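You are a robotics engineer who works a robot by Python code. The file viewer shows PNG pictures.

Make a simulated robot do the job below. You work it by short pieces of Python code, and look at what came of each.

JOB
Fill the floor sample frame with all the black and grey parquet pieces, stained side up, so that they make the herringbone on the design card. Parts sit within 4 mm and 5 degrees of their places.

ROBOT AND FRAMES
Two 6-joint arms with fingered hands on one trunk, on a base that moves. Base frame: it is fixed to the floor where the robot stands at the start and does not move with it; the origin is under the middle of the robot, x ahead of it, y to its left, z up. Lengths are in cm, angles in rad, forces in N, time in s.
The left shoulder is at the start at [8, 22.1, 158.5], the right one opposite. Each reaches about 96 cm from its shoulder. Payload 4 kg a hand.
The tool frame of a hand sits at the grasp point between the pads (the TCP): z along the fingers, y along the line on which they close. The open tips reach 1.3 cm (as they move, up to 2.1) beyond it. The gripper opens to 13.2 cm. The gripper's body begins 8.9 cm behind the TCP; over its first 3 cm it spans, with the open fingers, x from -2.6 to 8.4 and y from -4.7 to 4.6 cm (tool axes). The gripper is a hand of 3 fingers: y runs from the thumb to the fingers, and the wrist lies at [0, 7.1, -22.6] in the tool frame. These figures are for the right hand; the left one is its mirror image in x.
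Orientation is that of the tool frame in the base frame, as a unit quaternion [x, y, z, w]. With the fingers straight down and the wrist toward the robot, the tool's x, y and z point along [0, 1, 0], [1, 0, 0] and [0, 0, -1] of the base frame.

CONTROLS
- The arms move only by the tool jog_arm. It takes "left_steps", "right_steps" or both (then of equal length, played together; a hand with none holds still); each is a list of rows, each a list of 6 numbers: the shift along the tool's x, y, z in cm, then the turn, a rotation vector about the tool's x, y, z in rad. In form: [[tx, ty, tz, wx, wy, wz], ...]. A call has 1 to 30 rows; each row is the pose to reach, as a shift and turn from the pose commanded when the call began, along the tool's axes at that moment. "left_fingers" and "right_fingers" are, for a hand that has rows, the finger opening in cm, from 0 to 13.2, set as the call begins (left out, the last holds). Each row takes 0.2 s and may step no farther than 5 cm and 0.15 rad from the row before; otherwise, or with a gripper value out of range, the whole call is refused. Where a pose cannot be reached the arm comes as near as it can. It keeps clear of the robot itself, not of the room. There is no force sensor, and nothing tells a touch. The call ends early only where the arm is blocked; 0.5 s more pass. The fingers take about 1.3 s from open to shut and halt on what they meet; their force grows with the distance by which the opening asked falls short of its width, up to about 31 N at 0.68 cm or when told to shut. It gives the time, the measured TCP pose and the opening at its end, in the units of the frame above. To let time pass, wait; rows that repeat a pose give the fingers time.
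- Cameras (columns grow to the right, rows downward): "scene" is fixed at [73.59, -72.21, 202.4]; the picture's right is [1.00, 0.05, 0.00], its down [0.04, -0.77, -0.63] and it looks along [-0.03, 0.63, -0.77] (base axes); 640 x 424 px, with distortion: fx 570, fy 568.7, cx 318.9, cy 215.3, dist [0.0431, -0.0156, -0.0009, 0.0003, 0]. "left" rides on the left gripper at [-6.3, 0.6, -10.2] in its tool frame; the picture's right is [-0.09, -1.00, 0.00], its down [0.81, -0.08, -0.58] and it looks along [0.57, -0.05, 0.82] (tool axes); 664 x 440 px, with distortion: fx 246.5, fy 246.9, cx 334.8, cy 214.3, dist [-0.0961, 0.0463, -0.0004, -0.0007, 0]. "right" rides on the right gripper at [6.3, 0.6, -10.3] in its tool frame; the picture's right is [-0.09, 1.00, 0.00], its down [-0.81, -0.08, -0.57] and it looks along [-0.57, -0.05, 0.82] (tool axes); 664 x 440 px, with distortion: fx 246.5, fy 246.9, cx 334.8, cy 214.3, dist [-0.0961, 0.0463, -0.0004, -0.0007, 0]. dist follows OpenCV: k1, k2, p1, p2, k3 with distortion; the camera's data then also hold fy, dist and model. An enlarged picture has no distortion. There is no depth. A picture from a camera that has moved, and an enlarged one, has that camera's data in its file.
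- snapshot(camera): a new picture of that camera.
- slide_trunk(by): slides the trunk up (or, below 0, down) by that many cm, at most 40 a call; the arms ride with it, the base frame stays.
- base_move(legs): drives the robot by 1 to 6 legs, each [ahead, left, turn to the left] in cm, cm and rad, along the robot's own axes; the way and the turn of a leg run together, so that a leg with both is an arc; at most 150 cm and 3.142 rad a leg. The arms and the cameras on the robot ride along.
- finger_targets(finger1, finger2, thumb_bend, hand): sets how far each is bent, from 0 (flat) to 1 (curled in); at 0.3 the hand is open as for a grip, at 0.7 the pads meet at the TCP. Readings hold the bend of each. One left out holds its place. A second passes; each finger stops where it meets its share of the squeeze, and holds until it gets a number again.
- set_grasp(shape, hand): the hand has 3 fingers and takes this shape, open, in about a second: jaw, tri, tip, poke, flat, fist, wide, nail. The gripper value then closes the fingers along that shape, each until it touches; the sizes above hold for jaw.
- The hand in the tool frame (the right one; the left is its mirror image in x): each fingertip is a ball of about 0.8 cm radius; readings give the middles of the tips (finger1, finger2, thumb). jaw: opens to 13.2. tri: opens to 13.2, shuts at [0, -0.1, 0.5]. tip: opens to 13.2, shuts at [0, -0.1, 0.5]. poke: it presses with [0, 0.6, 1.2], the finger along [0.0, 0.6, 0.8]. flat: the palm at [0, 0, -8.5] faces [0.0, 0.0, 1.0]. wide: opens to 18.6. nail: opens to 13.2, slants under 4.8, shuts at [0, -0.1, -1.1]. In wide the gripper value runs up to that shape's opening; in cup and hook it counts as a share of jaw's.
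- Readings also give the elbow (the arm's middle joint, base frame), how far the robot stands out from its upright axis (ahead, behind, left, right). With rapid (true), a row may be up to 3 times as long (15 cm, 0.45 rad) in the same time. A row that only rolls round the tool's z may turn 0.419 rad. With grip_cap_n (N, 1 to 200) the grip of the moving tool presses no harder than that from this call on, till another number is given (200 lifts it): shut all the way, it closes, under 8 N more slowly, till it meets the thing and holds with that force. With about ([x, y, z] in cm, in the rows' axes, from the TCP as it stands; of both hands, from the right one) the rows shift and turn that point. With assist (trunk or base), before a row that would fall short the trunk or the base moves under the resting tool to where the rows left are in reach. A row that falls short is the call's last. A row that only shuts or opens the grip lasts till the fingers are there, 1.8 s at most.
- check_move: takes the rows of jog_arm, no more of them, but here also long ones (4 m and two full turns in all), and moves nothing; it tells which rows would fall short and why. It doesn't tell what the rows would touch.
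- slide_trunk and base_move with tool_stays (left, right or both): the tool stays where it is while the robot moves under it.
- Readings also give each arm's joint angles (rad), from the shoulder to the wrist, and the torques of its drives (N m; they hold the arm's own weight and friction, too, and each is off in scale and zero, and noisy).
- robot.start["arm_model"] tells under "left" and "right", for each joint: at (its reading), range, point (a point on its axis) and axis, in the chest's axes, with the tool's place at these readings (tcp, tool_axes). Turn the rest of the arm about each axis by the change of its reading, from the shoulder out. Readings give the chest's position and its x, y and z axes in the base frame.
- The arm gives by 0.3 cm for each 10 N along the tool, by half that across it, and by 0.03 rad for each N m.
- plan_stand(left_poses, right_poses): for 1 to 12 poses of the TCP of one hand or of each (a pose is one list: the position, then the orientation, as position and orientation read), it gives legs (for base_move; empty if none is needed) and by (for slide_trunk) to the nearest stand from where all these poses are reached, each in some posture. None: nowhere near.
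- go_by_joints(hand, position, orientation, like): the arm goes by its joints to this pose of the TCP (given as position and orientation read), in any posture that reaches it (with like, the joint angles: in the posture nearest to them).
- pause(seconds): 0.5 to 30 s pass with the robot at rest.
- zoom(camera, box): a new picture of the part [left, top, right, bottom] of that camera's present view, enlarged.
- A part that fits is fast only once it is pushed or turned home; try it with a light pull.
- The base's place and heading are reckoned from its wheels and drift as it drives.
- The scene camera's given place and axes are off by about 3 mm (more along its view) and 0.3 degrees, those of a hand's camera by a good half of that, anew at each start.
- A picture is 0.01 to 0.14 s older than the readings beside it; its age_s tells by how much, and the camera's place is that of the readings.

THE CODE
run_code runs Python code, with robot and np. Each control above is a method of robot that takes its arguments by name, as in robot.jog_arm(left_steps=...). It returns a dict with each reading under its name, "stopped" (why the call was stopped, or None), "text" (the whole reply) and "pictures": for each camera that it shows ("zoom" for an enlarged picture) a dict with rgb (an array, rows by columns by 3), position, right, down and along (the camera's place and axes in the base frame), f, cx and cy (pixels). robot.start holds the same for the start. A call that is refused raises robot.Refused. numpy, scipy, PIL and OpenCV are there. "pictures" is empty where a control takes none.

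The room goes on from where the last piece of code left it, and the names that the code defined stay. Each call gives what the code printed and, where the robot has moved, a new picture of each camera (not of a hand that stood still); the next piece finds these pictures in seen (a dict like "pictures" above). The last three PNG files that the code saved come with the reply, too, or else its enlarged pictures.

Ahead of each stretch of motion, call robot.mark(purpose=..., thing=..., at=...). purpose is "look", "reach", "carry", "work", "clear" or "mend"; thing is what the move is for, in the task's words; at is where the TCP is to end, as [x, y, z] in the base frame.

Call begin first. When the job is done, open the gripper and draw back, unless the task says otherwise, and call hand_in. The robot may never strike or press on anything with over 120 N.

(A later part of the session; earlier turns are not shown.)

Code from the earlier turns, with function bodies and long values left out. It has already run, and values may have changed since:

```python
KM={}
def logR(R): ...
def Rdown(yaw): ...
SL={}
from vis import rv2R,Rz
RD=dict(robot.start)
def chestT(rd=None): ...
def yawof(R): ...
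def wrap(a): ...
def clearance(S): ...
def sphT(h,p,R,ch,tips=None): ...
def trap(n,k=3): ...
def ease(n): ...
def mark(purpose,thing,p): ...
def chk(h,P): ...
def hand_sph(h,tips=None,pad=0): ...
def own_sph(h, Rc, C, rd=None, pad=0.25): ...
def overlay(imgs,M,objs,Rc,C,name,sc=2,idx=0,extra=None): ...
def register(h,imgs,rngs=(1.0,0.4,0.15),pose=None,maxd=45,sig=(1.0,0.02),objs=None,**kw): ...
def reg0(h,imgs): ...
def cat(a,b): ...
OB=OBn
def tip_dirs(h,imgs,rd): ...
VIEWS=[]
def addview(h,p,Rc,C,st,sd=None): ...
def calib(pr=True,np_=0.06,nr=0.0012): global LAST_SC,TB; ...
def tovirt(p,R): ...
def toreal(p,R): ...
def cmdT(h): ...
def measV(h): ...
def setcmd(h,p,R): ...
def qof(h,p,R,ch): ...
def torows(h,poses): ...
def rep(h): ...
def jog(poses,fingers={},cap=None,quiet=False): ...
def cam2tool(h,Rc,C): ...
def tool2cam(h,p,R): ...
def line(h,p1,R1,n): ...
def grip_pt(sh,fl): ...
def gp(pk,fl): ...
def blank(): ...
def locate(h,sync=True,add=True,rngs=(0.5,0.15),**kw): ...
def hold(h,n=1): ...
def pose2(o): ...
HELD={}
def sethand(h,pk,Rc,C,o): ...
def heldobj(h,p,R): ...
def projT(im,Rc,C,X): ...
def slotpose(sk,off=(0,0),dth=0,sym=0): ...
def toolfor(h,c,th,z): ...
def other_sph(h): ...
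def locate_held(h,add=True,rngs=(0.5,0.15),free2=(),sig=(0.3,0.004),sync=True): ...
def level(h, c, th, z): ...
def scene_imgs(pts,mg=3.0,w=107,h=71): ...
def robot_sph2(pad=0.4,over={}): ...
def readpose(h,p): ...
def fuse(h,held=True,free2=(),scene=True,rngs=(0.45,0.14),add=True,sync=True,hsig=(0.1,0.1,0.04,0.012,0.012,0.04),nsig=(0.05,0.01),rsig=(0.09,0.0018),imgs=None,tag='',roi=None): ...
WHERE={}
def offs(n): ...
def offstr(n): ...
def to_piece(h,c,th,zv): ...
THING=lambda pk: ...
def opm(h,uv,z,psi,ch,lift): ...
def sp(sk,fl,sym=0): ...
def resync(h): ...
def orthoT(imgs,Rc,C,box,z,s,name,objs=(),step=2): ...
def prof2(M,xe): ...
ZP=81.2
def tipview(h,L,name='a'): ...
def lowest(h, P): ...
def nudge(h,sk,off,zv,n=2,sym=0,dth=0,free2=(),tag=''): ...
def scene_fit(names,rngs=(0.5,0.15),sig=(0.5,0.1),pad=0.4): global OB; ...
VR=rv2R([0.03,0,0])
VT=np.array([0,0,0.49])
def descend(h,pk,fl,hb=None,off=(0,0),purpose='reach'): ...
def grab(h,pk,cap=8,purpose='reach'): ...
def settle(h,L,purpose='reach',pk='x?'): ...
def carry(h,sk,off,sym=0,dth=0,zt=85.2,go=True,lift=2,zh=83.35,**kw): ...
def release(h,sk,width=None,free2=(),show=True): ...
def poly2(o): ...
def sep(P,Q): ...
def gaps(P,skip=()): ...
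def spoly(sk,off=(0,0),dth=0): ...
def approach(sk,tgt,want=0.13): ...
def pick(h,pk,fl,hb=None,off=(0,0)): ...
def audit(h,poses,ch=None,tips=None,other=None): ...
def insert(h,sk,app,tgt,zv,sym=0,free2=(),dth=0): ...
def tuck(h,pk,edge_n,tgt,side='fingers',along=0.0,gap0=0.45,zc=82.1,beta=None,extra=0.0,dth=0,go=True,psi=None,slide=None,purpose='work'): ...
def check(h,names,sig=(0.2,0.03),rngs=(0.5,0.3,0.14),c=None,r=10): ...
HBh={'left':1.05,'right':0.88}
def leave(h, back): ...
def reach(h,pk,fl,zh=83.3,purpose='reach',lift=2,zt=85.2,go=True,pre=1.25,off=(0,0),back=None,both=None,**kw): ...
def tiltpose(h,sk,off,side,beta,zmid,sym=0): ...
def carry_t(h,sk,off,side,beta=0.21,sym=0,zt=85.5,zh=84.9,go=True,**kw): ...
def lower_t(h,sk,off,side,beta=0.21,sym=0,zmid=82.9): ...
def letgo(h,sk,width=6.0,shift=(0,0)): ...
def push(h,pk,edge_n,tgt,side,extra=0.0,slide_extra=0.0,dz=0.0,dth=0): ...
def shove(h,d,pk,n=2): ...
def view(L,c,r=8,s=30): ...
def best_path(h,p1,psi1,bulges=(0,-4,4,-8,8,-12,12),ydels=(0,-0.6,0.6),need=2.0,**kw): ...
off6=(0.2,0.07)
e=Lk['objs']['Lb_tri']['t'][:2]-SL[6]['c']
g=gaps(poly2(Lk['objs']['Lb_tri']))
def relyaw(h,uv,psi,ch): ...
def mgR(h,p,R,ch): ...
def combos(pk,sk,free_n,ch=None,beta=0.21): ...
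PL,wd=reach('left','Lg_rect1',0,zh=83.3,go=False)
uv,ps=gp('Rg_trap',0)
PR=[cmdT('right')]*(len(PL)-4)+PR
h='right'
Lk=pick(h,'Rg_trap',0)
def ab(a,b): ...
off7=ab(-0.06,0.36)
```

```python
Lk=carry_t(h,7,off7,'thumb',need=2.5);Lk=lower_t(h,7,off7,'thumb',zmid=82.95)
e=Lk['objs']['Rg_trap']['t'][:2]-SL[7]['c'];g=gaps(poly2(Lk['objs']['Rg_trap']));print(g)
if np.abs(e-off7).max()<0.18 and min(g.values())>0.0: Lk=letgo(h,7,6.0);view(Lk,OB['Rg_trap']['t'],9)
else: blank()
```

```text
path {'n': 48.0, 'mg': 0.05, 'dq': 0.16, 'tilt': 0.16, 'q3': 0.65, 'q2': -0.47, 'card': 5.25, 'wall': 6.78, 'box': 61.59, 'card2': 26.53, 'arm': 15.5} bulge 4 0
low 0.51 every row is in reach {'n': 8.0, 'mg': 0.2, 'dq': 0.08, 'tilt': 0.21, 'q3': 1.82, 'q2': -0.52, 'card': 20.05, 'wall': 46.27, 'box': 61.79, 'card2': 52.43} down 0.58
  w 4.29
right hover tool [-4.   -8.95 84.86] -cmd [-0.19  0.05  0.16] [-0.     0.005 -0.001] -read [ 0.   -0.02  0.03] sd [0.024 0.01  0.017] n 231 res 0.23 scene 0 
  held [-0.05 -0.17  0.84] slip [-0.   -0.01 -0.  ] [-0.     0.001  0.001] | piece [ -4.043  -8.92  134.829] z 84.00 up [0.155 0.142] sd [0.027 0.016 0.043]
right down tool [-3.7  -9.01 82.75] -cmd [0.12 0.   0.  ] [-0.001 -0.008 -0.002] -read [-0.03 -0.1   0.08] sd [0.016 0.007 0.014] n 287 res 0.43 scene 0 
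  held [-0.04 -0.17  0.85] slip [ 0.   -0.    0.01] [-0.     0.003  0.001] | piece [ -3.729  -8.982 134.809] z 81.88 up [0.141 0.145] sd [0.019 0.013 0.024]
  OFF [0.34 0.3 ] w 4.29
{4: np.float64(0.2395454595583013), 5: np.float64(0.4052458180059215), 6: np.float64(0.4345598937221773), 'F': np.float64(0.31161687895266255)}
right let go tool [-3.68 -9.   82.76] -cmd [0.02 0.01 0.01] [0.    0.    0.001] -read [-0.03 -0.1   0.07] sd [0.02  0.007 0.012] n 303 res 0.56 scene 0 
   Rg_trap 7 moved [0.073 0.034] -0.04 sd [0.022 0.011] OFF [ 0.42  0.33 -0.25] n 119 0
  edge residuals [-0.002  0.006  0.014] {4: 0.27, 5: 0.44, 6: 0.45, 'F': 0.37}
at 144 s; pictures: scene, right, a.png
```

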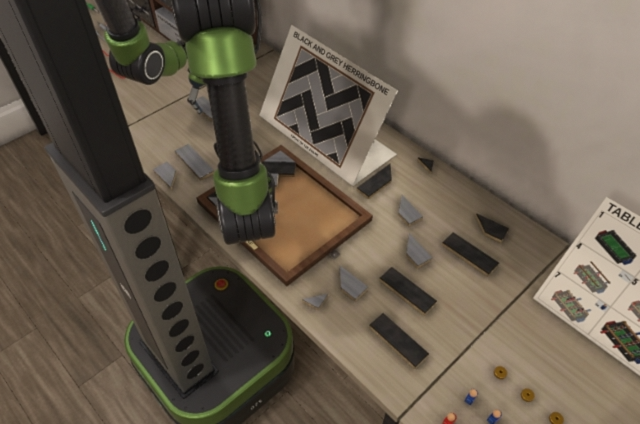

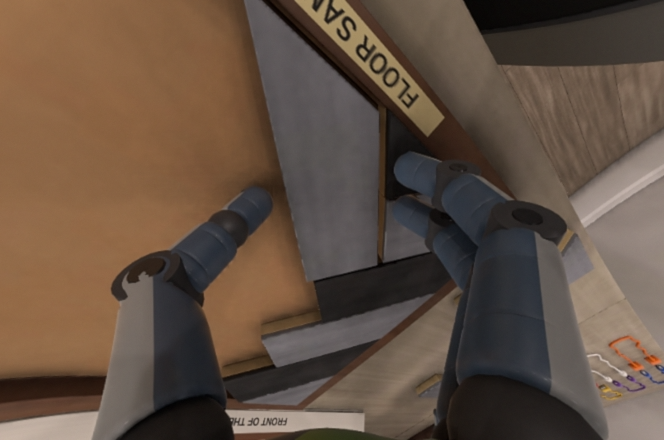

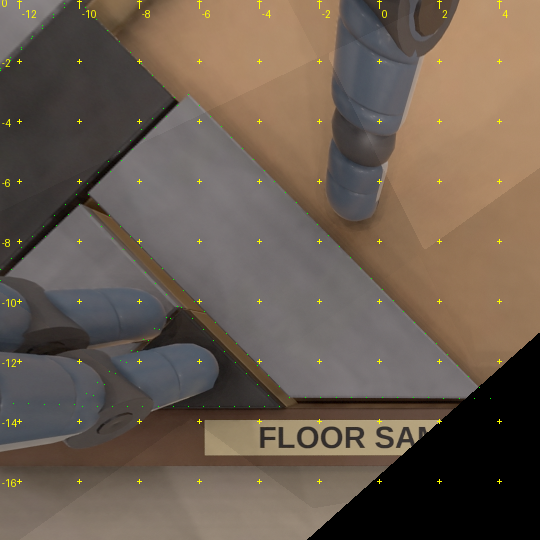

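```python
m1,tip=push(h,'Rg_trap',45,ab(-0.1,-0.08),'thumb',extra=0.12,slide_extra=0.15)
Lk=check(h,['Rg_trap']);print('tip',Lk['p']+Lk['R']@tip-m1)
```

```text
push from gap 0.57 by [-0.78 -0.34] tip z 81.97
right check tool [-4.92 -9.73 82.77] -cmd [-0.06  0.01  0.01] [ 0.    -0.001 -0.   ] -read [-0.   -0.04 -0.01] sd [0.02  0.008 0.014] n 229 res 0.39 scene 0 
   Rg_trap 7 moved [0.053 0.052] -0.10 sd [0.142 0.142] OFF [-0.07  0.07 -0.1 ] n 52 0
   gaps 7 {4: 0.1, 5: -0.11, 6: -0.07, 'F': 0.13}
tip [-0.06171284  0.01193704  0.01422007]
at 145 s; pictures: scene, right, chk.png
```

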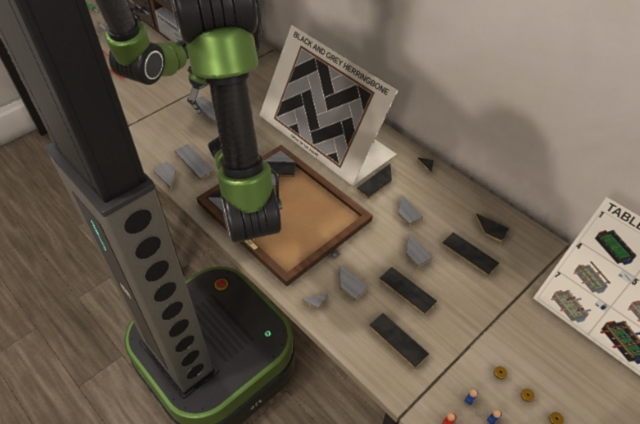

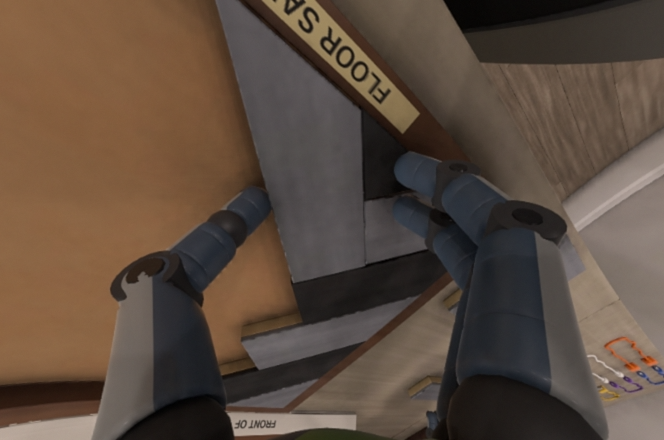

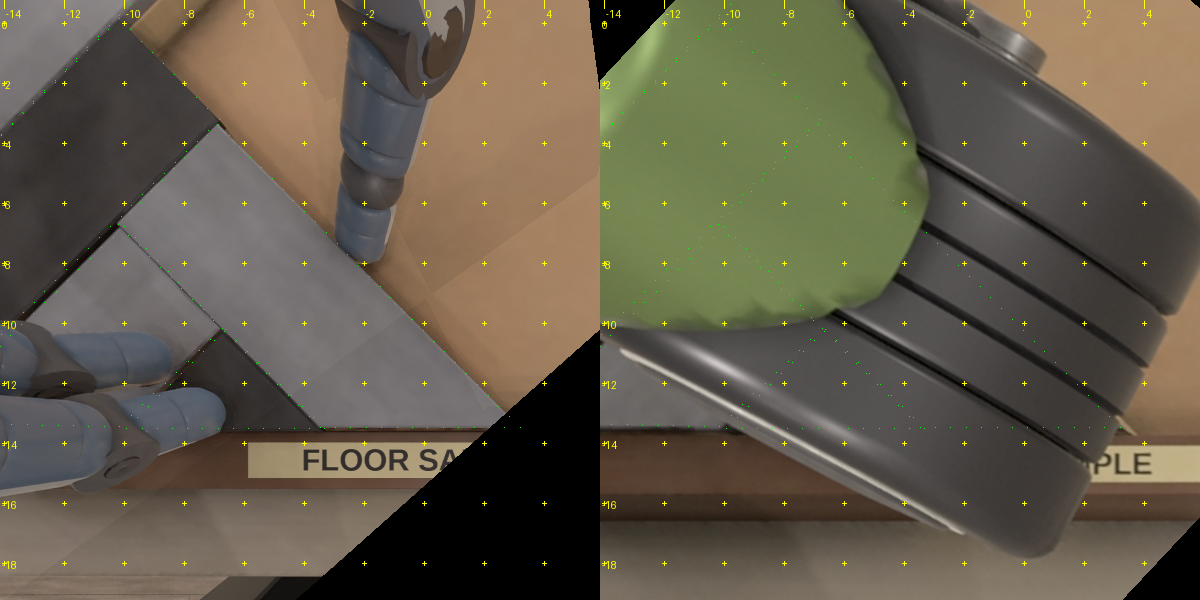

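```python
def setoff(pk,off,deg=0):
    c,th=slotpose(WHERE[pk],off,np.radians(deg));th0=np.radians(pose2(OB[pk])[2]);th+=np.pi*np.round(wrap(th0-th)/np.pi);OB[pk]=dict(OB[pk],t=np.r_[c,ZP],R=Rz(th))
setoff('Lg_st2',(0.03,0.04),-0.3);setoff('Lb_tri',(0.12,-0.02))
def symfor(h,sk,yaw_deg):
    return min((0,1),key=lambda s:abs(wrap(yawof(level(h,*slotpose(sk,(0,0),0,s),0)[1])-np.radians(yaw_deg))))
def set_down(h,sk,off,side,sym=0,beta=0.21,zmid=82.95,width=6.0,tol=0.2,**kw):
    global Lk
    pk=HELD[h]['pk'];Lk=carry_t(h,sk,off,side,beta=beta,sym=sym,**kw);assert np.abs(HELD[h]['t'][2]-HBh[h])<0.25
    Lk=lower_t(h,sk,off,side,beta=beta,sym=sym,zmid=zmid);e=Lk['objs'][pk]['t'][:2]-SL[sk]['c'];g=gaps(poly2(Lk['objs'][pk]));print('  gaps',{k:round(float(v),2) for k,v in g.items()})
    if np.abs(e-off).max()<tol and min(g.values())>-0.04: Lk=letgo(h,sk,width);view(Lk,OB[pk]['t'],9);return True
    blank();return False
Lk=reach(h,'Rb_rect3',0,back=(0.25,0.25));scene_fit(['Rg_trap','Lb_trap1','Lg_trap'],rngs=(0.25,0.12),sig=(0.05,0.01));Lk=pick(h,'Rb_rect3',0)
off8=ab(-0.07,0.42);print(gaps(spoly(8,off8)));ok=set_down(h,8,off8,'fingers',sym=symfor(h,8,45))
```

```text
path {'n': 21.0, 'mg': 0.32, 'dq': 0.21, 'tilt': 0.15, 'q3': 1.15, 'q2': -0.48, 'card': 16.94, 'wall': 34.32, 'box': 62.57, 'card2': 16.81, 'arm': 16.91} bulge 12 0
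low 0.82 every row is in reach
right over piece tool [48.06 -6.22 82.91] -cmd [-0.01  0.29 -0.39] [0.002 0.006 0.001] -read [-0.2   0.17  0.02] sd [0.008 0.005 0.01 ] n 216 res 0.29 scene 0 
Rg_trap [ -4.16  -9.22 134.86] moved [-0.01 -0.01 -0.04] n 48 sd [0.036 0.036] res 0.06 OFF [-0.08  0.06 -0.14]
Lb_trap1 [-12.68  -5.89  44.6 ] moved [0. 0. 0.] n 0 sd [0.05 0.05] res 0.06 OFF [-0.    0.22 -0.4 ]
Lg_trap [-12.72   0.79  45.12] moved [0. 0. 0.] n 0 sd [0.05 0.05] res 0.06 OFF [-0.05  0.11  0.12]
right at piece tool [48.03 -6.65 80.86] -cmd [-0.04 -0.14 -0.02] [0.002 0.004 0.003] -read [-0.12  0.06 -0.05] sd [0.007 0.004 0.009] n 197 res 0.36 scene 0 
  off grip [ 0.04 -0.14  0.02] tilt [-0.002  0.004 -0.003]
right gripped tool [48.   -6.66 80.88] -cmd [-0.03 -0.    0.02] [-0.     0.001  0.001] -read [-0.12  0.05 -0.04] sd [0.012 0.019 0.03 ] n 182 res 0.18 scene 96 0.20
  held [-0.05 -0.09  0.84] slip [-0.01 -0.22  0.01] [-0.001  0.     0.001] | piece [48.052 -6.745 -0.523] z 80.04 up [ 0.001 -0.001] sd [0.011 0.019 0.032]
  w 4.35 [[1.18, 3.02, 0.49], [-1.22, 2.99, 0.45], [0.0, -3.1, 0.41]] tip out [0.74 0.72 0.65] tip height [0.94 0.97 0.83]
{3: np.float64(0.12579562174296122), 4: np.float64(0.32952827595139933), 7: np.float64(0.5054947786367929)}
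path {'n': 18.0, 'mg': 0.05, 'dq': 0.23, 'tilt': 0.14, 'q3': 1.09, 'q2': -0.4, 'card': 16.61, 'wall': 38.9, 'box': 60.38, 'card2': 16.97, 'arm': 27.74} bulge -4 0
low 0.55 every row is in reach {'n': 8.0, 'mg': 0.01, 'dq': 0.21, 'tilt': 0.21, 'q3': 1.64, 'q2': -0.38, 'card': 16.54, 'wall': 36.55, 'box': 60.79, 'card2': 39.79} down 0.23
  w 4.29
right hover tool [-2.98 -2.62 84.6 ] -cmd [ 0.02  0.21 -0.1 ] [-0.006 -0.011 -0.007] -read [-0.01  0.11  0.06] sd [0.015 0.013 0.01 ] n 267 res 0.36 scene 80 0.31
  held [-0.03 -0.06  0.87] slip [0.02 0.03 0.02] [ 0.005 -0.001  0.   ] | piece [ -3.113  -2.816 -45.32 ] z 83.77 up [0.137 0.16 ] sd [0.015 0.013 0.017]
right down tool [-3.03 -2.73 82.71] -cmd [-0.03  0.13 -0.04] [-0.     0.009  0.001] -read [-0.08  0.11 -0.01] sd [0.015 0.013 0.009] n 305 res 0.52 scene 79 0.27
  held [ 0.   -0.07  0.84] slip [ 0.03 -0.01 -0.03] [-0.005  0.037  0.004] | piece [ -3.211  -2.897 -45.535] z 81.90 up [0.179 0.125] sd [0.015 0.013 0.02 ]
  OFF [0.18 0.5 ] w 4.27
  gaps {3: -0.02, 4: 0.5, 7: 0.58}
right let go tool [-3.07 -2.77 82.66] -cmd [-0.03 -0.04 -0.04] [ 0.    -0.     0.001] -read [-0.08  0.1  -0.01] sd [0.016 0.015 0.008] n 312 res 0.27 scene 78 0.35
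   Rb_rect3 8 moved [ 0.009 -0.021] 0.16 sd [0.014 0.013] OFF [ 0.19  0.48 -0.14] n 132 78
  edge residuals [-0.016 -0.001  0.004] {3: -0.01, 4: 0.4, 7: 0.56}
at 158 s; pictures: scene, right, a.png
```

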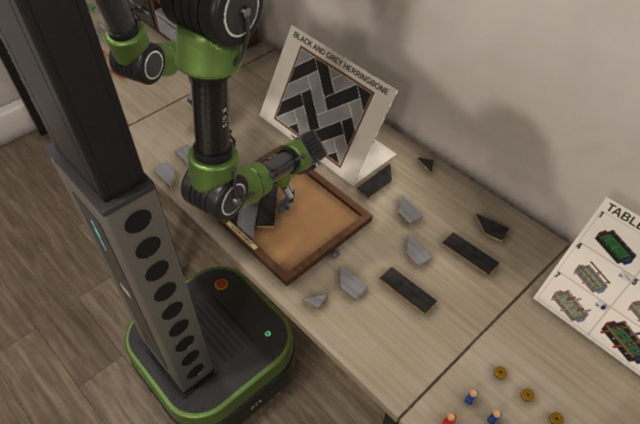

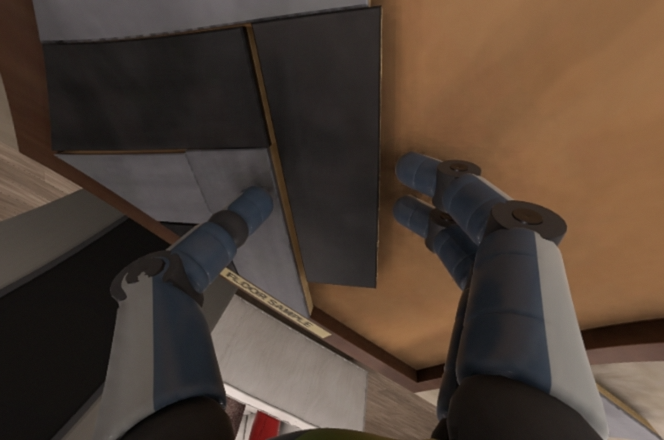

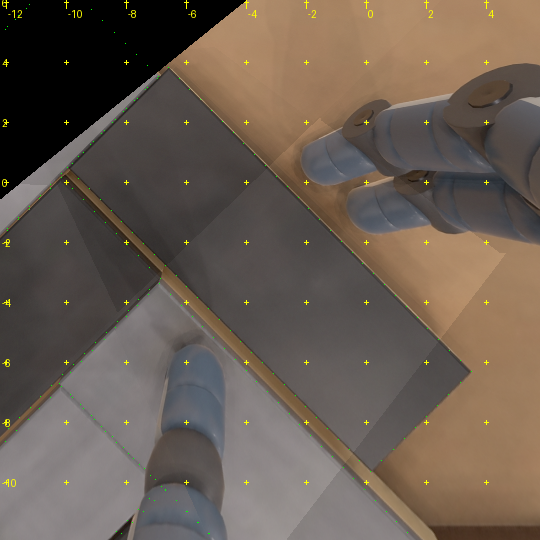

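```python
m1,tip=push(h,'Rb_rect3',45,ab(-0.19,-0.02),'fingers',extra=0.06)
Lk=check(h,['Rb_rect3','Lg_trap'],sig={'Rb_rect3':(0.2,0.03),'Lg_trap':(0.04,0.005)});print('tip',Lk['p']+Lk['R']@tip-m1)
```

```text
push from gap 0.79 by [-0.43 -0.44] tip z 81.93
right check tool [-4.07 -3.75 82.66] -cmd [-0.02  0.02 -0.01] [-0.    -0.002  0.   ] -read [-0.1   0.09 -0.07] sd [0.015 0.013 0.009] n 285 res 0.42 scene 59 0.17
   Rb_rect3 8 moved [-0.015 -0.017] -0.36 sd [0.014 0.012] OFF [-0.16  0.1  -0.36] n 75 59
   Lg_trap 3 moved [-0.019 -0.   ] -0.10 sd [0.027 0.04 ] OFF [-0.07  0.11  0.01] n 7 0
   gaps 8 {3: 0.0, 4: -0.09, 7: 0.02}
   gaps 3 {2: 0.02, 4: 0.02, 8: 0.0, 'L': 0.01}
tip [-0.01676812  0.02234048 -0.00375419]
at 159 s; pictures: scene, right, chk.png
```

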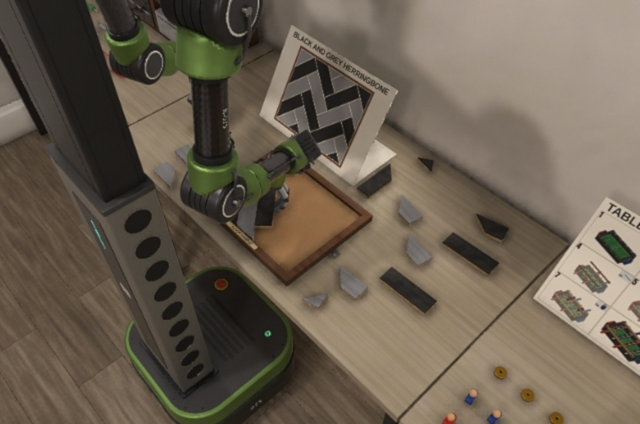

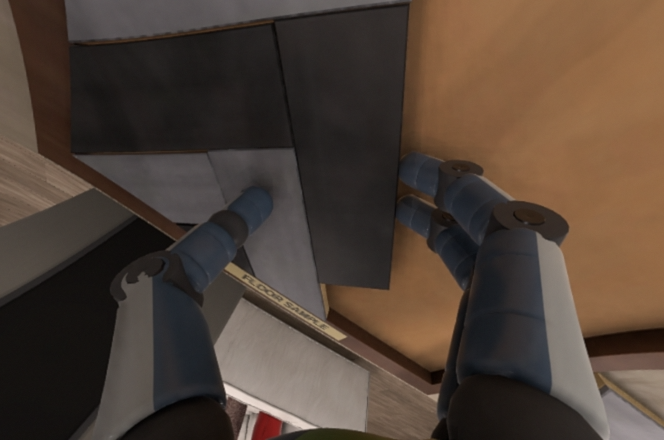

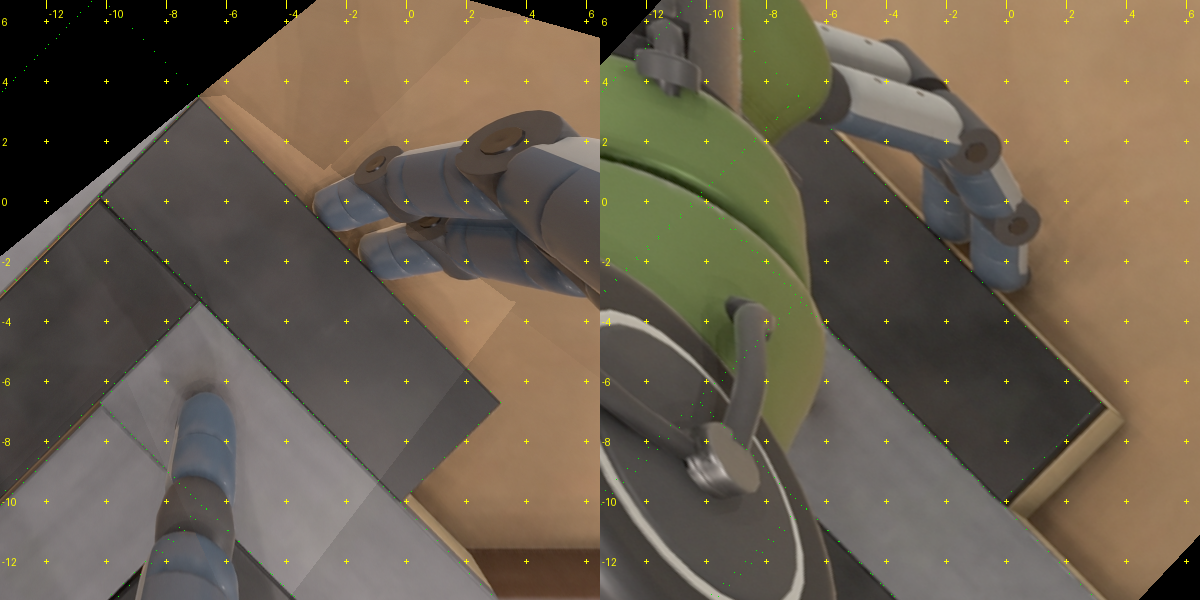

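```python
setoff('Lb_trap1',(-0.04,0.13),-0.3)
_hs=hand_sph
def hand_sph(h,tips=None,pad=0):
    S=_hs(h,tips,pad);sx=1 if h=='right' else -1;S[0,3]=4.3+pad
    return np.vstack([S,[-3.9*sx,0.5,-13.5,1.6+pad]])
o=OB['Rb_trap'];print(pose2(o),poly2(o),poly2(OB['Rg_st1']))
dp=np.array([11.0,23.5]);dps=np.radians(-55);tips_d=[[1.2,1.6,.5],[-1.2,1.6,.5],[0,-1.6,.4]]
P0=[leave(h,np.array([0.25,0.25]))];P=P0+best_path(h,np.r_[dp,83.3],dps,zt=85.2,lift=1,drop=1,wmax=0.14,start=P0[0],need=1.8,bulges=(0,-4,-8,-12))
print(audit(h,P,tips=tips_d),lowest(h,P[2:]),chk(h,P),audit(h,[(np.r_[dp,z],Rdown(dps)) for z in (83.3,81.7)],tips=tips_d))
print([round(clearance(sphT(h,p,R,chestT(),tips_d)[0])['card'],1) for p,R in P])
dq=dp+[4.3,-3.0];c2=o['t'][:2]+[4.3,-3.0]
for z in (83.3,80.9): print(audit(h,[(np.r_[c2+[0.16,0],z],Rdown(0))]))
```

```text
[ 10.49753652  26.39309997 -89.73932357] [[ 8.26014559 34.60643709]
 [ 8.32503915 20.34315326]
 [13.0449903  20.36462759]
 [13.00157107 29.90796027]] [[28.14550723 25.84794302]
 [18.86834103 27.71629048]
 [22.56357828 22.1573318 ]
 [27.21364652 21.22084506]]
path {'n': 17.0, 'mg': 0.28, 'dq': 0.18, 'tilt': 0.17, 'q3': 1.34, 'q2': -0.45, 'card': 0.18, 'wall': 18.82, 'box': 60.68, 'card2': 35.92, 'arm': 29.68} bulge -12 0
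{'n': 18.0, 'mg': 0.25, 'dq': 0.18, 'tilt': 0.22, 'q3': 1.34, 'q2': -0.45, 'card': 0.32, 'wall': 18.82, 'box': 60.68, 'card2': 35.92} 0.546092313199523 every row is in reach {'n': 2.0, 'mg': 0.84, 'dq': 0.07, 'tilt': 0.0, 'q3': 1.27, 'q2': 0.02, 'card': 0.35, 'wall': 18.81, 'box': 73.12, 'card2': 41.1}
[np.float64(19.8), np.float64(20.2), np.float64(20.9), np.float64(21.1), np.float64(20.9), np.float64(20.5), np.float64(19.2), np.float64(18.2), np.float64(17.4), np.float64(16.2), np.float64(13.9), np.float64(11.3), np.float64(8.5), np.float64(5.4), np.float64(2.1), np.float64(0.3), np.float64(0.3), np.float64(0.4)]
{'n': 1.0, 'mg': 0.48, 'dq': 0.0, 'tilt': 0.0, 'q3': 1.11, 'q2': 0.21, 'card': 2.03, 'wall': 15.82, 'box': 74.89, 'card2': 34.44}
{'n': 1.0, 'mg': 0.56, 'dq': 0.0, 'tilt': 0.0, 'q3': 0.98, 'q2': 0.24, 'card': 1.68, 'wall': 15.81, 'box': 74.88, 'card2': 34.44}
at 159 s; pictures: scene
```

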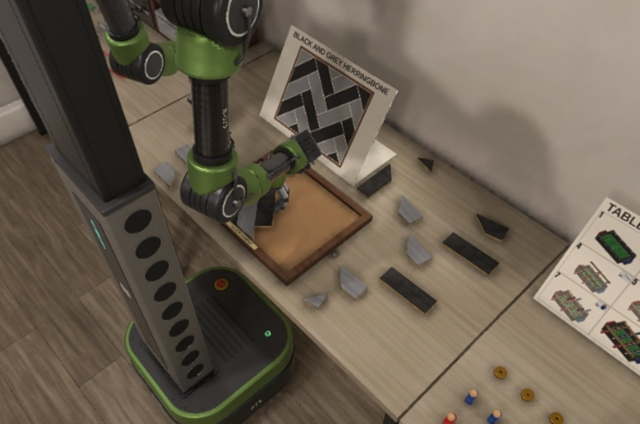

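```python
for yaw in (-60,-65,-70,-75):
    print(yaw,[(v,{k:x for k,x in audit(h,[(np.r_[11.1,v,z],Rdown(np.radians(yaw))) for z in (83.3,81.7)],tips=tips_d).items() if k in('mg','card')}) for v in (22.8,23.5,25,26.5)])
```

```text
-60 [(22.8, {'mg': 0.73, 'card': 0.71}), (23.5, {'mg': 0.73, 'card': 0.84}), (25, {'mg': 0.73, 'card': 1.12}), (26.5, {'mg': 0.73, 'card': 0.43})]
-65 [(22.8, {'mg': 0.61, 'card': 1.13}), (23.5, {'mg': 0.61, 'card': 1.25}), (25, {'mg': 0.61, 'card': 1.13}), (26.5, {'mg': 0.61, 'card': 0.45})]
-70 [(22.8, {'mg': 0.49, 'card': 1.52}), (23.5, {'mg': 0.49, 'card': 1.66}), (25, {'mg': 0.49, 'card': 1.15}), (26.5, {'mg': 0.49, 'card': 0.48})]
-75 [(22.8, {'mg': 0.35, 'card': 1.94}), (23.5, {'mg': 0.35, 'card': 2.04}), (25, {'mg': 0.35, 'card': 1.17}), (26.5, {'mg': 0.35, 'card': 0.5})]
at 159 s; pictures: none, as the robot has not moved
```

```python
dp=np.array([11.0,23.2]);dps=np.radians(-75)
P=P0+best_path(h,np.r_[dp,83.3],dps,zt=85.2,lift=1,drop=1,wmax=0.14,start=P0[0],need=1.7,bulges=(-4,-8,-12),ydels=(0,0.6,0.9))
a=audit(h,P,tips=tips_d);print(a,lowest(h,P[2:]),chk(h,P));assert a['card']>1.5 and chk(h,P)=='every row is in reach'
mark('reach','black parquet piece',P[-1][0]);jog({h:P[:2]},quiet=True) if False else None
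# the fingers would close on the plank just pushed, so they start closing only once lifted
jog({h:P[:3]},quiet=True);jog({h:P[3:]},{h:1.5},quiet=True)
Lk=fuse(h,held=False,tag='over piece');print(RD['right_fingertips']);scene_fit(['Rb_rect3','Lb_trap2','Lg_trap','Rg_trap'],rngs=(0.25,0.12),sig=(0.04,0.006));blank()
```

```text
path {'n': 20.0, 'mg': 0.28, 'dq': 0.19, 'tilt': 0.17, 'q3': 1.38, 'q2': -0.43, 'card': 1.74, 'wall': 18.33, 'box': 60.68, 'card2': 39.57, 'arm': 29.36} bulge -8 0
{'n': 21.0, 'mg': 0.25, 'dq': 0.19, 'tilt': 0.22, 'q3': 1.38, 'q2': -0.43, 'card': 1.77, 'wall': 18.61, 'box': 60.68, 'card2': 39.57} 0.5462403384455996 every row is in reach
right over piece tool [11.18 22.99 83.4 ] -cmd [ 0.18 -0.21  0.1 ] [-0.    -0.     0.001] -read [-0.03 -0.11  0.01] sd [0.005 0.008 0.009] n 249 res 0.27 scene 0 
[[1.25, 1.59, 0.54], [-1.16, 1.62, 0.63], [-0.01, -1.59, 0.42]]
Rb_rect3 [ -3.55  -3.3  -45.38] moved [ 0.01 -0.01 -0.02] n 71 sd [0.011 0.011] res 0.05 OFF [-0.15  0.09 -0.38]
Lb_trap2 [-12.71   7.52  44.96] moved [0. 0. 0.] n 0 sd [0.04 0.04] res 0.05 OFF [-0.04  0.05 -0.04]
Lg_trap [-12.74   0.79  45.01] moved [0. 0. 0.] n 0 sd [0.04 0.04] res 0.05 OFF [-0.07  0.11  0.01]
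Rg_trap [ -4.16  -9.23 134.85] moved [-0.   -0.   -0.01] n 18 sd [0.033 0.033] res 0.05 OFF [-0.09  0.05 -0.15]
at 165 s; pictures: scene, right
```

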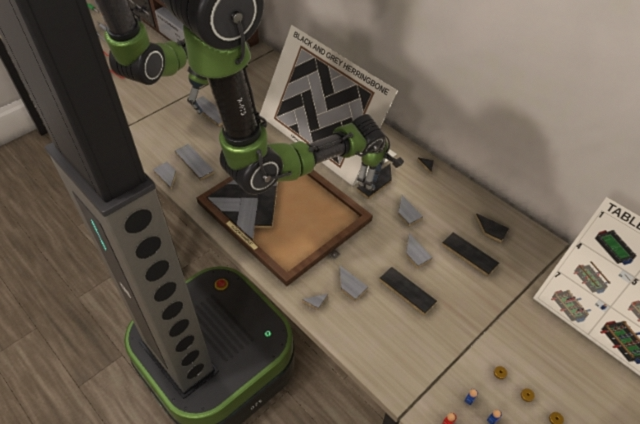

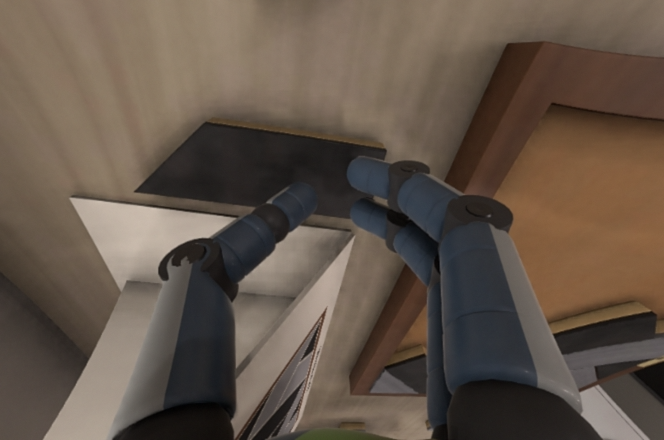

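```python
t=np.array([10.85,23.3,81.68]);mark('work','black parquet piece',t);jog({h:line(h,t,Rdown(dps),3)},quiet=True)
print(RD['right_fingertips'],RD['right_grip_width']);pc,Rc_=cmdT(h);Lk=fuse(h,held=False,tag='pressed',sync=False)
dvec=np.array([4.4,-2.9,0]);mark('work','black parquet piece',t+dvec);jog({h:line(h,pc+dvec,Rc_,7)},quiet=True)
o=OB['Rb_trap'];OB['Rb_trap']=dict(o,t=o['t']+dvec*0.93);print(RD['right_fingertips'],RD['right_grip_width'])
Lk=fuse(h,held=False,free2=['Rb_trap'],nsig=(0.5,0.08),rngs=(0.9,0.5,0.25,0.14),tag='dragged');print(pose2(OB['Rb_trap']));overlay(Lk['imgs'],Lk['M'],Lk['objs'],Lk['Rc'],Lk['C'],'ov',sc=1)
```

```text
[[1.25, 1.59, 0.54], [-1.16, 1.62, 0.63], [0.02, -1.52, 0.4]] 1.49
right pressed tool [10.93 23.39 82.08] -cmd [0.08 0.09 0.4 ] [ 0.006 -0.     0.002] -read [-0.04 -0.05  0.02] sd [0.005 0.009 0.009] n 214 res 0.29 scene 0 
[[1.25, 1.59, 0.54], [-1.16, 1.62, 0.63], [0.05, -1.63, 0.45]] 1.45
right dragged tool [15.38 20.41 81.59] -cmd [ 0.13  0.01 -0.09] [0.001 0.001 0.001] -read [0.08 0.01 0.01] sd [0.008 0.008 0.01 ] n 243 res 0.55 scene 0 
   Rb_trap  moved [ 0.043 -0.854] -1.92 sd [0.037 0.138]  n 25 0
[ 14.63255585  22.84252246 -91.65759176]
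at 168 s; pictures: scene, right, ov.png
```

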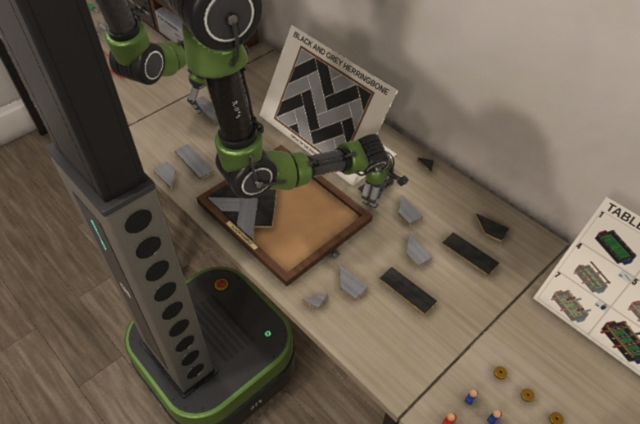

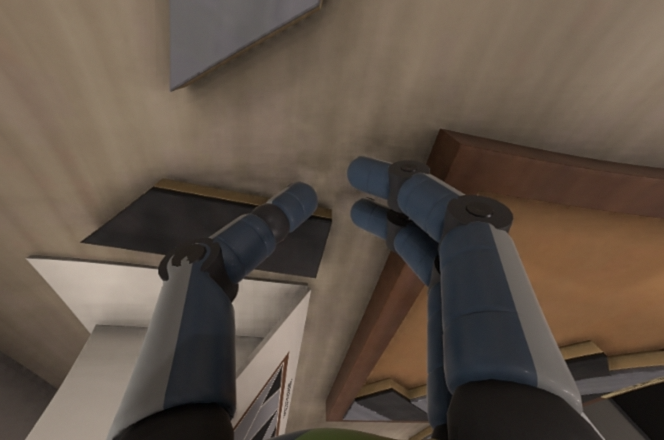

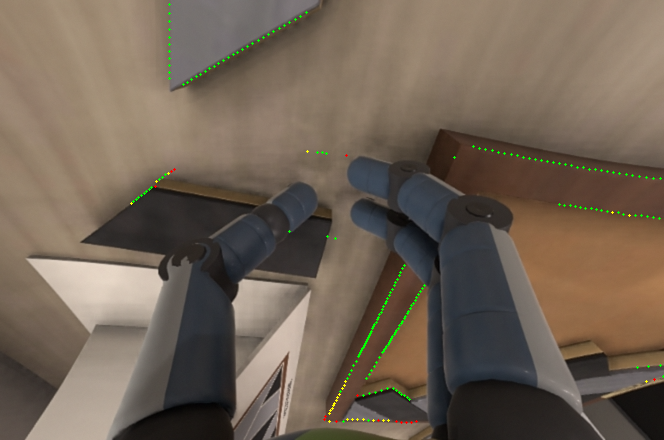

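```python
VIEWS.pop();OB['Rb_trap']=o
Lk=fuse(h,held=False,free2=['Rb_trap'],nsig=(0.5,0.08),rngs=(0.9,0.5,0.25,0.14),tag='after');print(pose2(OB['Rb_trap']),poly2(OB['Rb_trap']))
orthoT(Lk['imgs'],Lk['Rc'],Lk['C'],(2,24,16,42),81.26,30,'a',[OB['Rb_trap'],OB['Rg_st1']],2)
orthoT(Lk['imgs'],Lk['Rc'],Lk['C'],(2,24,16,42),80.0,30,'b',[],2);
```

```text
right after tool [15.38 20.41 81.59] -cmd [-0.  0.  0.] [ 0. -0.  0.] -read [0.07 0.02 0.01] sd [0.008 0.009 0.009] n 313 res 0.41 scene 17 0.50
   Rb_trap  moved [ 0.774 -0.057] -3.80 sd [0.013 0.011]  n 95 17
[ 11.27134864  26.33599349 -93.53789002] [[ 9.58299781 34.67951171]
 [ 8.70282144 20.44326338]
 [13.41382611 20.1519988 ]
 [14.00273789 29.67724247]]
at 168 s; pictures: a.png, b.png
```

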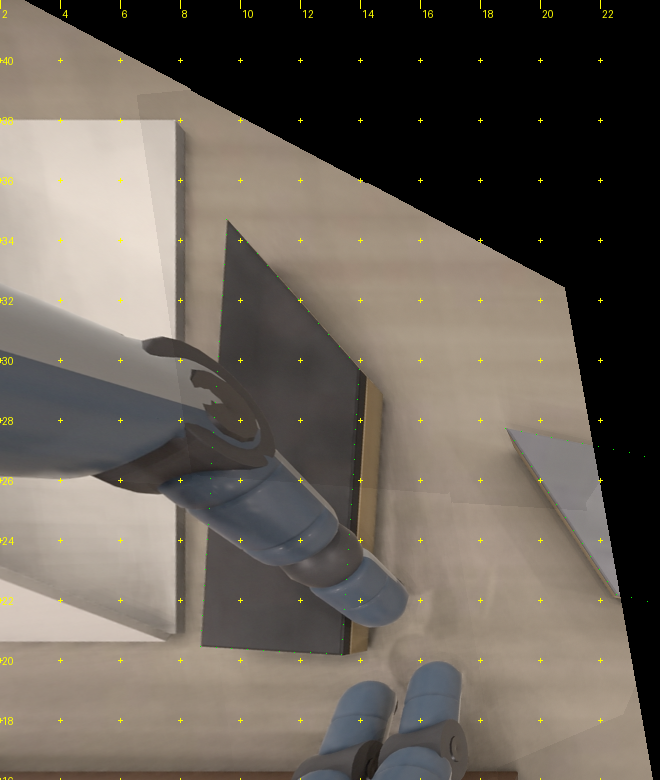

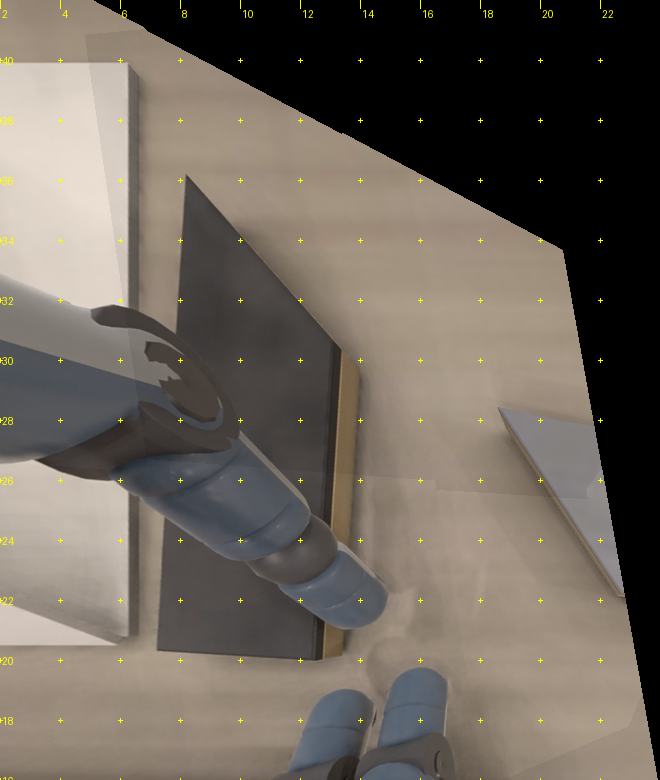

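```python
o=OB['Rb_trap'];th=np.radians(pose2(o)[2]);psi=wrap(th+np.pi/2);yv=np.array([np.cos(psi),np.sin(psi),0]);tips_w=[[1.2,7.45,.5],[-1.2,7.45,.5],[0,-7.48,.4]]
Rw=Rdown(psi)@rv2R([-0.1,0,0]);tt=VR.T@(np.array([0,-7.48,0.4])-VT);tf=VR.T@(np.array([0,7.45,0.5])-VT)
edge=o['t']+yv*o['poly'][:,1].min();m_in=edge-yv*1.2;m_in[2]=80.95;m_out=edge+yv*(3.1-0.7);m_out[2]=80.95
p0,R0=cmdT(h);P1=line(h,p0+[0.3,0,1.8],R0,2)
pa=m_in+yv*2.0+[0,0,1.9]-Rw@tt;v=logR(Rw@R0.T);n=12;s=trap(n);P2=[]
for a in s: P2.append((P1[-1][0]+(pa-P1[-1][0])*a+np.array([1.6,0,0.3])*np.sin(np.pi*a),rv2R(v*a)@R0))
P2+=[(m_in+yv*0.8+[0,0,1.8]-Rw@tt,Rw),(m_in+[0,0,1.6]-Rw@tt,Rw)]
P3=[(m_in+[0,0,z]-Rw@tt,Rw) for z in (0.9,0.2,0)];P4=[(m_in+(m_out-m_in)*a-Rw@tt,Rw) for a in ease(6)]
for Pp in (P2,P3,P4): print(audit(h,Pp,tips=tips_w))
print('fingers z',[round((p+R@tf)[2],2) for p,R in P2+P3],'thumb',[np.round(p+R@tt,1).tolist() for p,R in P2[::3]+P3],chk(h,P1+P2+P3+P4))
```

```text
{'n': 14.0, 'mg': 0.55, 'dq': 0.15, 'tilt': 0.1, 'q3': 1.04, 'q2': -0.06, 'card': 0.85, 'wall': 13.08, 'box': 73.43, 'card2': 33.53}
{'n': 3.0, 'mg': 0.6, 'dq': 0.04, 'tilt': 0.1, 'q3': 0.96, 'q2': 0.28, 'card': 0.95, 'wall': 13.07, 'box': 73.43, 'card2': 36.46}
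{'n': 6.0, 'mg': 0.6, 'dq': 0.02, 'tilt': 0.1, 'q3': 0.93, 'q2': 0.29, 'card': 1.34, 'wall': 13.09, 'box': 73.67, 'card2': 32.88}
fingers z [np.float64(83.64), np.float64(83.76), np.float64(83.94), np.float64(84.13), np.float64(84.3), np.float64(84.44), np.float64(84.54), np.float64(84.62), np.float64(84.66), np.float64(84.68), np.float64(84.68), np.float64(84.69), np.float64(84.59), np.float64(84.39), np.float64(83.69), np.float64(82.99), np.float64(82.79)] thumb [[13.7, 27.7, 83.3], [13.1, 28.1, 83.4], [11.8, 27.7, 83.3], [10.2, 26.7, 83.0], [8.7, 26.5, 82.8], [7.9, 26.5, 81.9], [7.9, 26.5, 81.2], [7.9, 26.5, 81.0]] every row is in reach
at 168 s; pictures: scene
```

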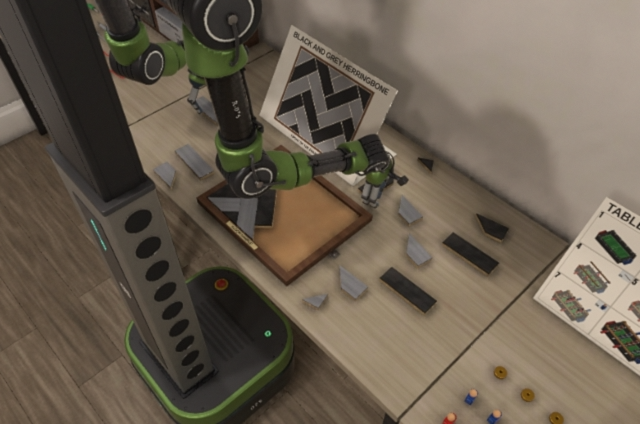

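```python
mark('mend','black parquet piece',P4[-1][0]);jog({h:P1},quiet=True);jog({h:P2[:-2]},{h:13.2},quiet=True)
Lk=fuse(h,held=False,tag='hook hover');print(RD['right_fingertips'])
jog({h:P2[-2:]+P3+P4},quiet=True)
OB['Rb_trap']=dict(o,t=o['t']+yv*3.1)
Lk=fuse(h,held=False,free2=['Rb_trap'],nsig=(0.5,0.08),rngs=(0.9,0.5,0.25,0.14),tag='hooked');print(pose2(OB['Rb_trap']),poly2(OB['Rb_trap']))
orthoT(Lk['imgs'],Lk['Rc'],Lk['C'],(2,26,16,40),81.26,28,'a',[OB['Rb_trap'],OB['Rg_st1']],2);
```

```text
right hook hover tool [17.12 26.08 83.76] -cmd [-0.16  0.12  0.03] [ 0.002 -0.005 -0.004] -read [ 0.03 -0.05 -0.01] sd [0.005 0.006 0.009] n 418 res 0.53 scene 0 
[[1.08, 7.37, 0.51], [-1.21, 7.37, 0.56], [0.0, -7.48, 0.44]]
right hooked tool [18.88 25.86 81.94] -cmd [-0.01 -0.01  0.11] [ 0.     0.007 -0.001] -read [-0.03  0.05  0.06] sd [0.01  0.009 0.01 ] n 366 res 0.40 scene 88 0.39
   Rb_trap  moved [0.088 0.123] 3.78 sd [0.009 0.01 ]  n 134 88
[ 14.4538574   26.2675845  -89.76105785] [[12.21958223 34.48176975]
 [12.27906524 20.21846232]
 [16.99902419 20.23814621]
 [16.95922507 29.78149468]]
at 174 s; pictures: scene, right, a.png
```

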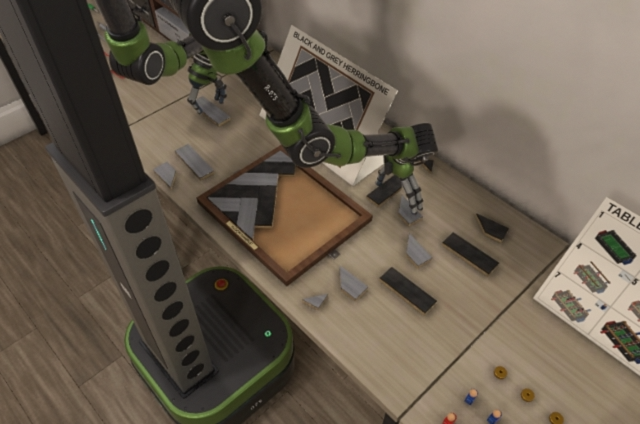

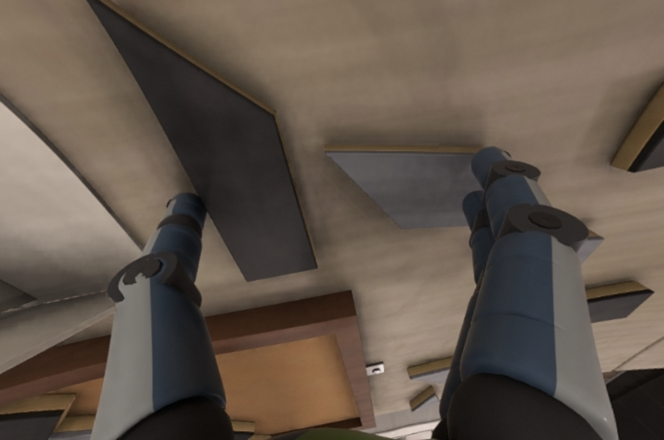

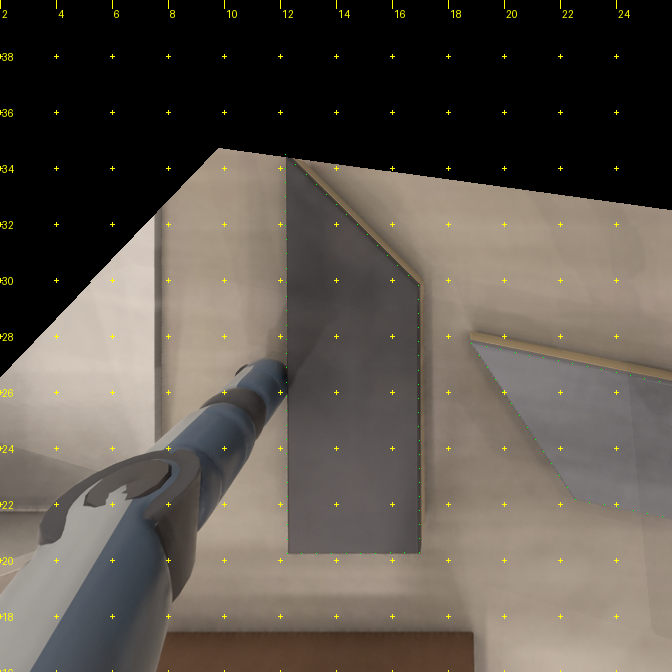

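```python
off10p=np.array([0,-0.9]);uv,ps=gp('Rb_trap',0);p0,R0=cmdT(h);t=np.r_[uv+off10p,83.3]
mark('reach','black parquet piece',t);jog({h:[(p0+[-0.25,0,0.6],R0),(p0+[-0.3,0,1.7],R0)]},quiet=True)
P=line(h,t,Rdown(ps),6);print(audit(h,P[-2:]));resync('left');uvl,psl=gp('Lg_rect1',0)
jog({h:P},{h:5.7},quiet=True)
h='left';Lk=fuse(h,held=False,tag='over piece');Lk=pick(h,'Lg_rect1',0)
off9=ab(-0.02,0.4);print(gaps(spoly(9,off9)));P=carry_t(h,9,off9,'thumb',sym=symfor(h,9,-135),go=False,need=2.5);blank()
```

```text
{'n': 2.0, 'mg': 0.51, 'dq': 0.01, 'tilt': 0.01, 'q3': 1.02, 'q2': 0.27, 'card': 1.19, 'wall': 13.81, 'box': 74.55, 'card2': 34.66}
left over piece tool [-47.44  10.17  83.01] -cmd [-0.05  0.05  0.08] [-0.     0.001 -0.   ] -read [-0.05  0.04  0.06] sd [0.009 0.006 0.014] n 150 res 0.39 scene 0 
left at piece tool [-47.53  10.22  81.03] -cmd [-0.02  0.02 -0.02] [ 0.001 -0.004 -0.003] -read [-0.05  0.11 -0.07] sd [0.008 0.004 0.012] n 150 res 0.41 scene 0 
  off grip [0.02 0.02 0.02] tilt [-0.001 -0.004  0.003]
left gripped tool [-47.43  10.17  81.07] -cmd [ 0.11 -0.05  0.04] [-0.    -0.001 -0.   ] -read [ 0.05  0.05 -0.02] sd [0.062 0.038 0.059] n 131 res 0.43 scene 83 0.24
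  held [-0.02  0.02  0.97] slip [ 0.    0.04 -0.05] [ 0.005 -0.002 -0.   ] | piece [-47.405  10.191   0.906] z 80.11 up [-0.003  0.005] sd [0.062 0.038 0.059]
  w 4.39 [[-1.13, 3.09, 0.51], [1.19, 3.11, 0.56], [0.02, -3.05, 0.39]] tip out [0.7  0.73 0.72] tip height [1.06 1.01 0.95]
{2: np.float64(0.12338463042076953), 3: np.float64(0.447661619834812), 8: np.float64(0.474904759055248)}
path {'n': 36.0, 'mg': 0.05, 'dq': 0.15, 'tilt': 0.1, 'q3': 1.28, 'q2': -0.28, 'card': 6.81, 'wall': 25.49, 'box': 14.07, 'card2': 60.45, 'arm': 11.16} bulge 0 0
low 0.65 every row is in reach {'n': 8.0, 'mg': 0.07, 'dq': 0.17, 'tilt': 0.21, 'q3': 1.45, 'q2': -0.23, 'card': 10.94, 'wall': 35.68, 'box': 45.07, 'card2': 59.89} down 0.08
at 180 s; pictures: scene, right, left
```

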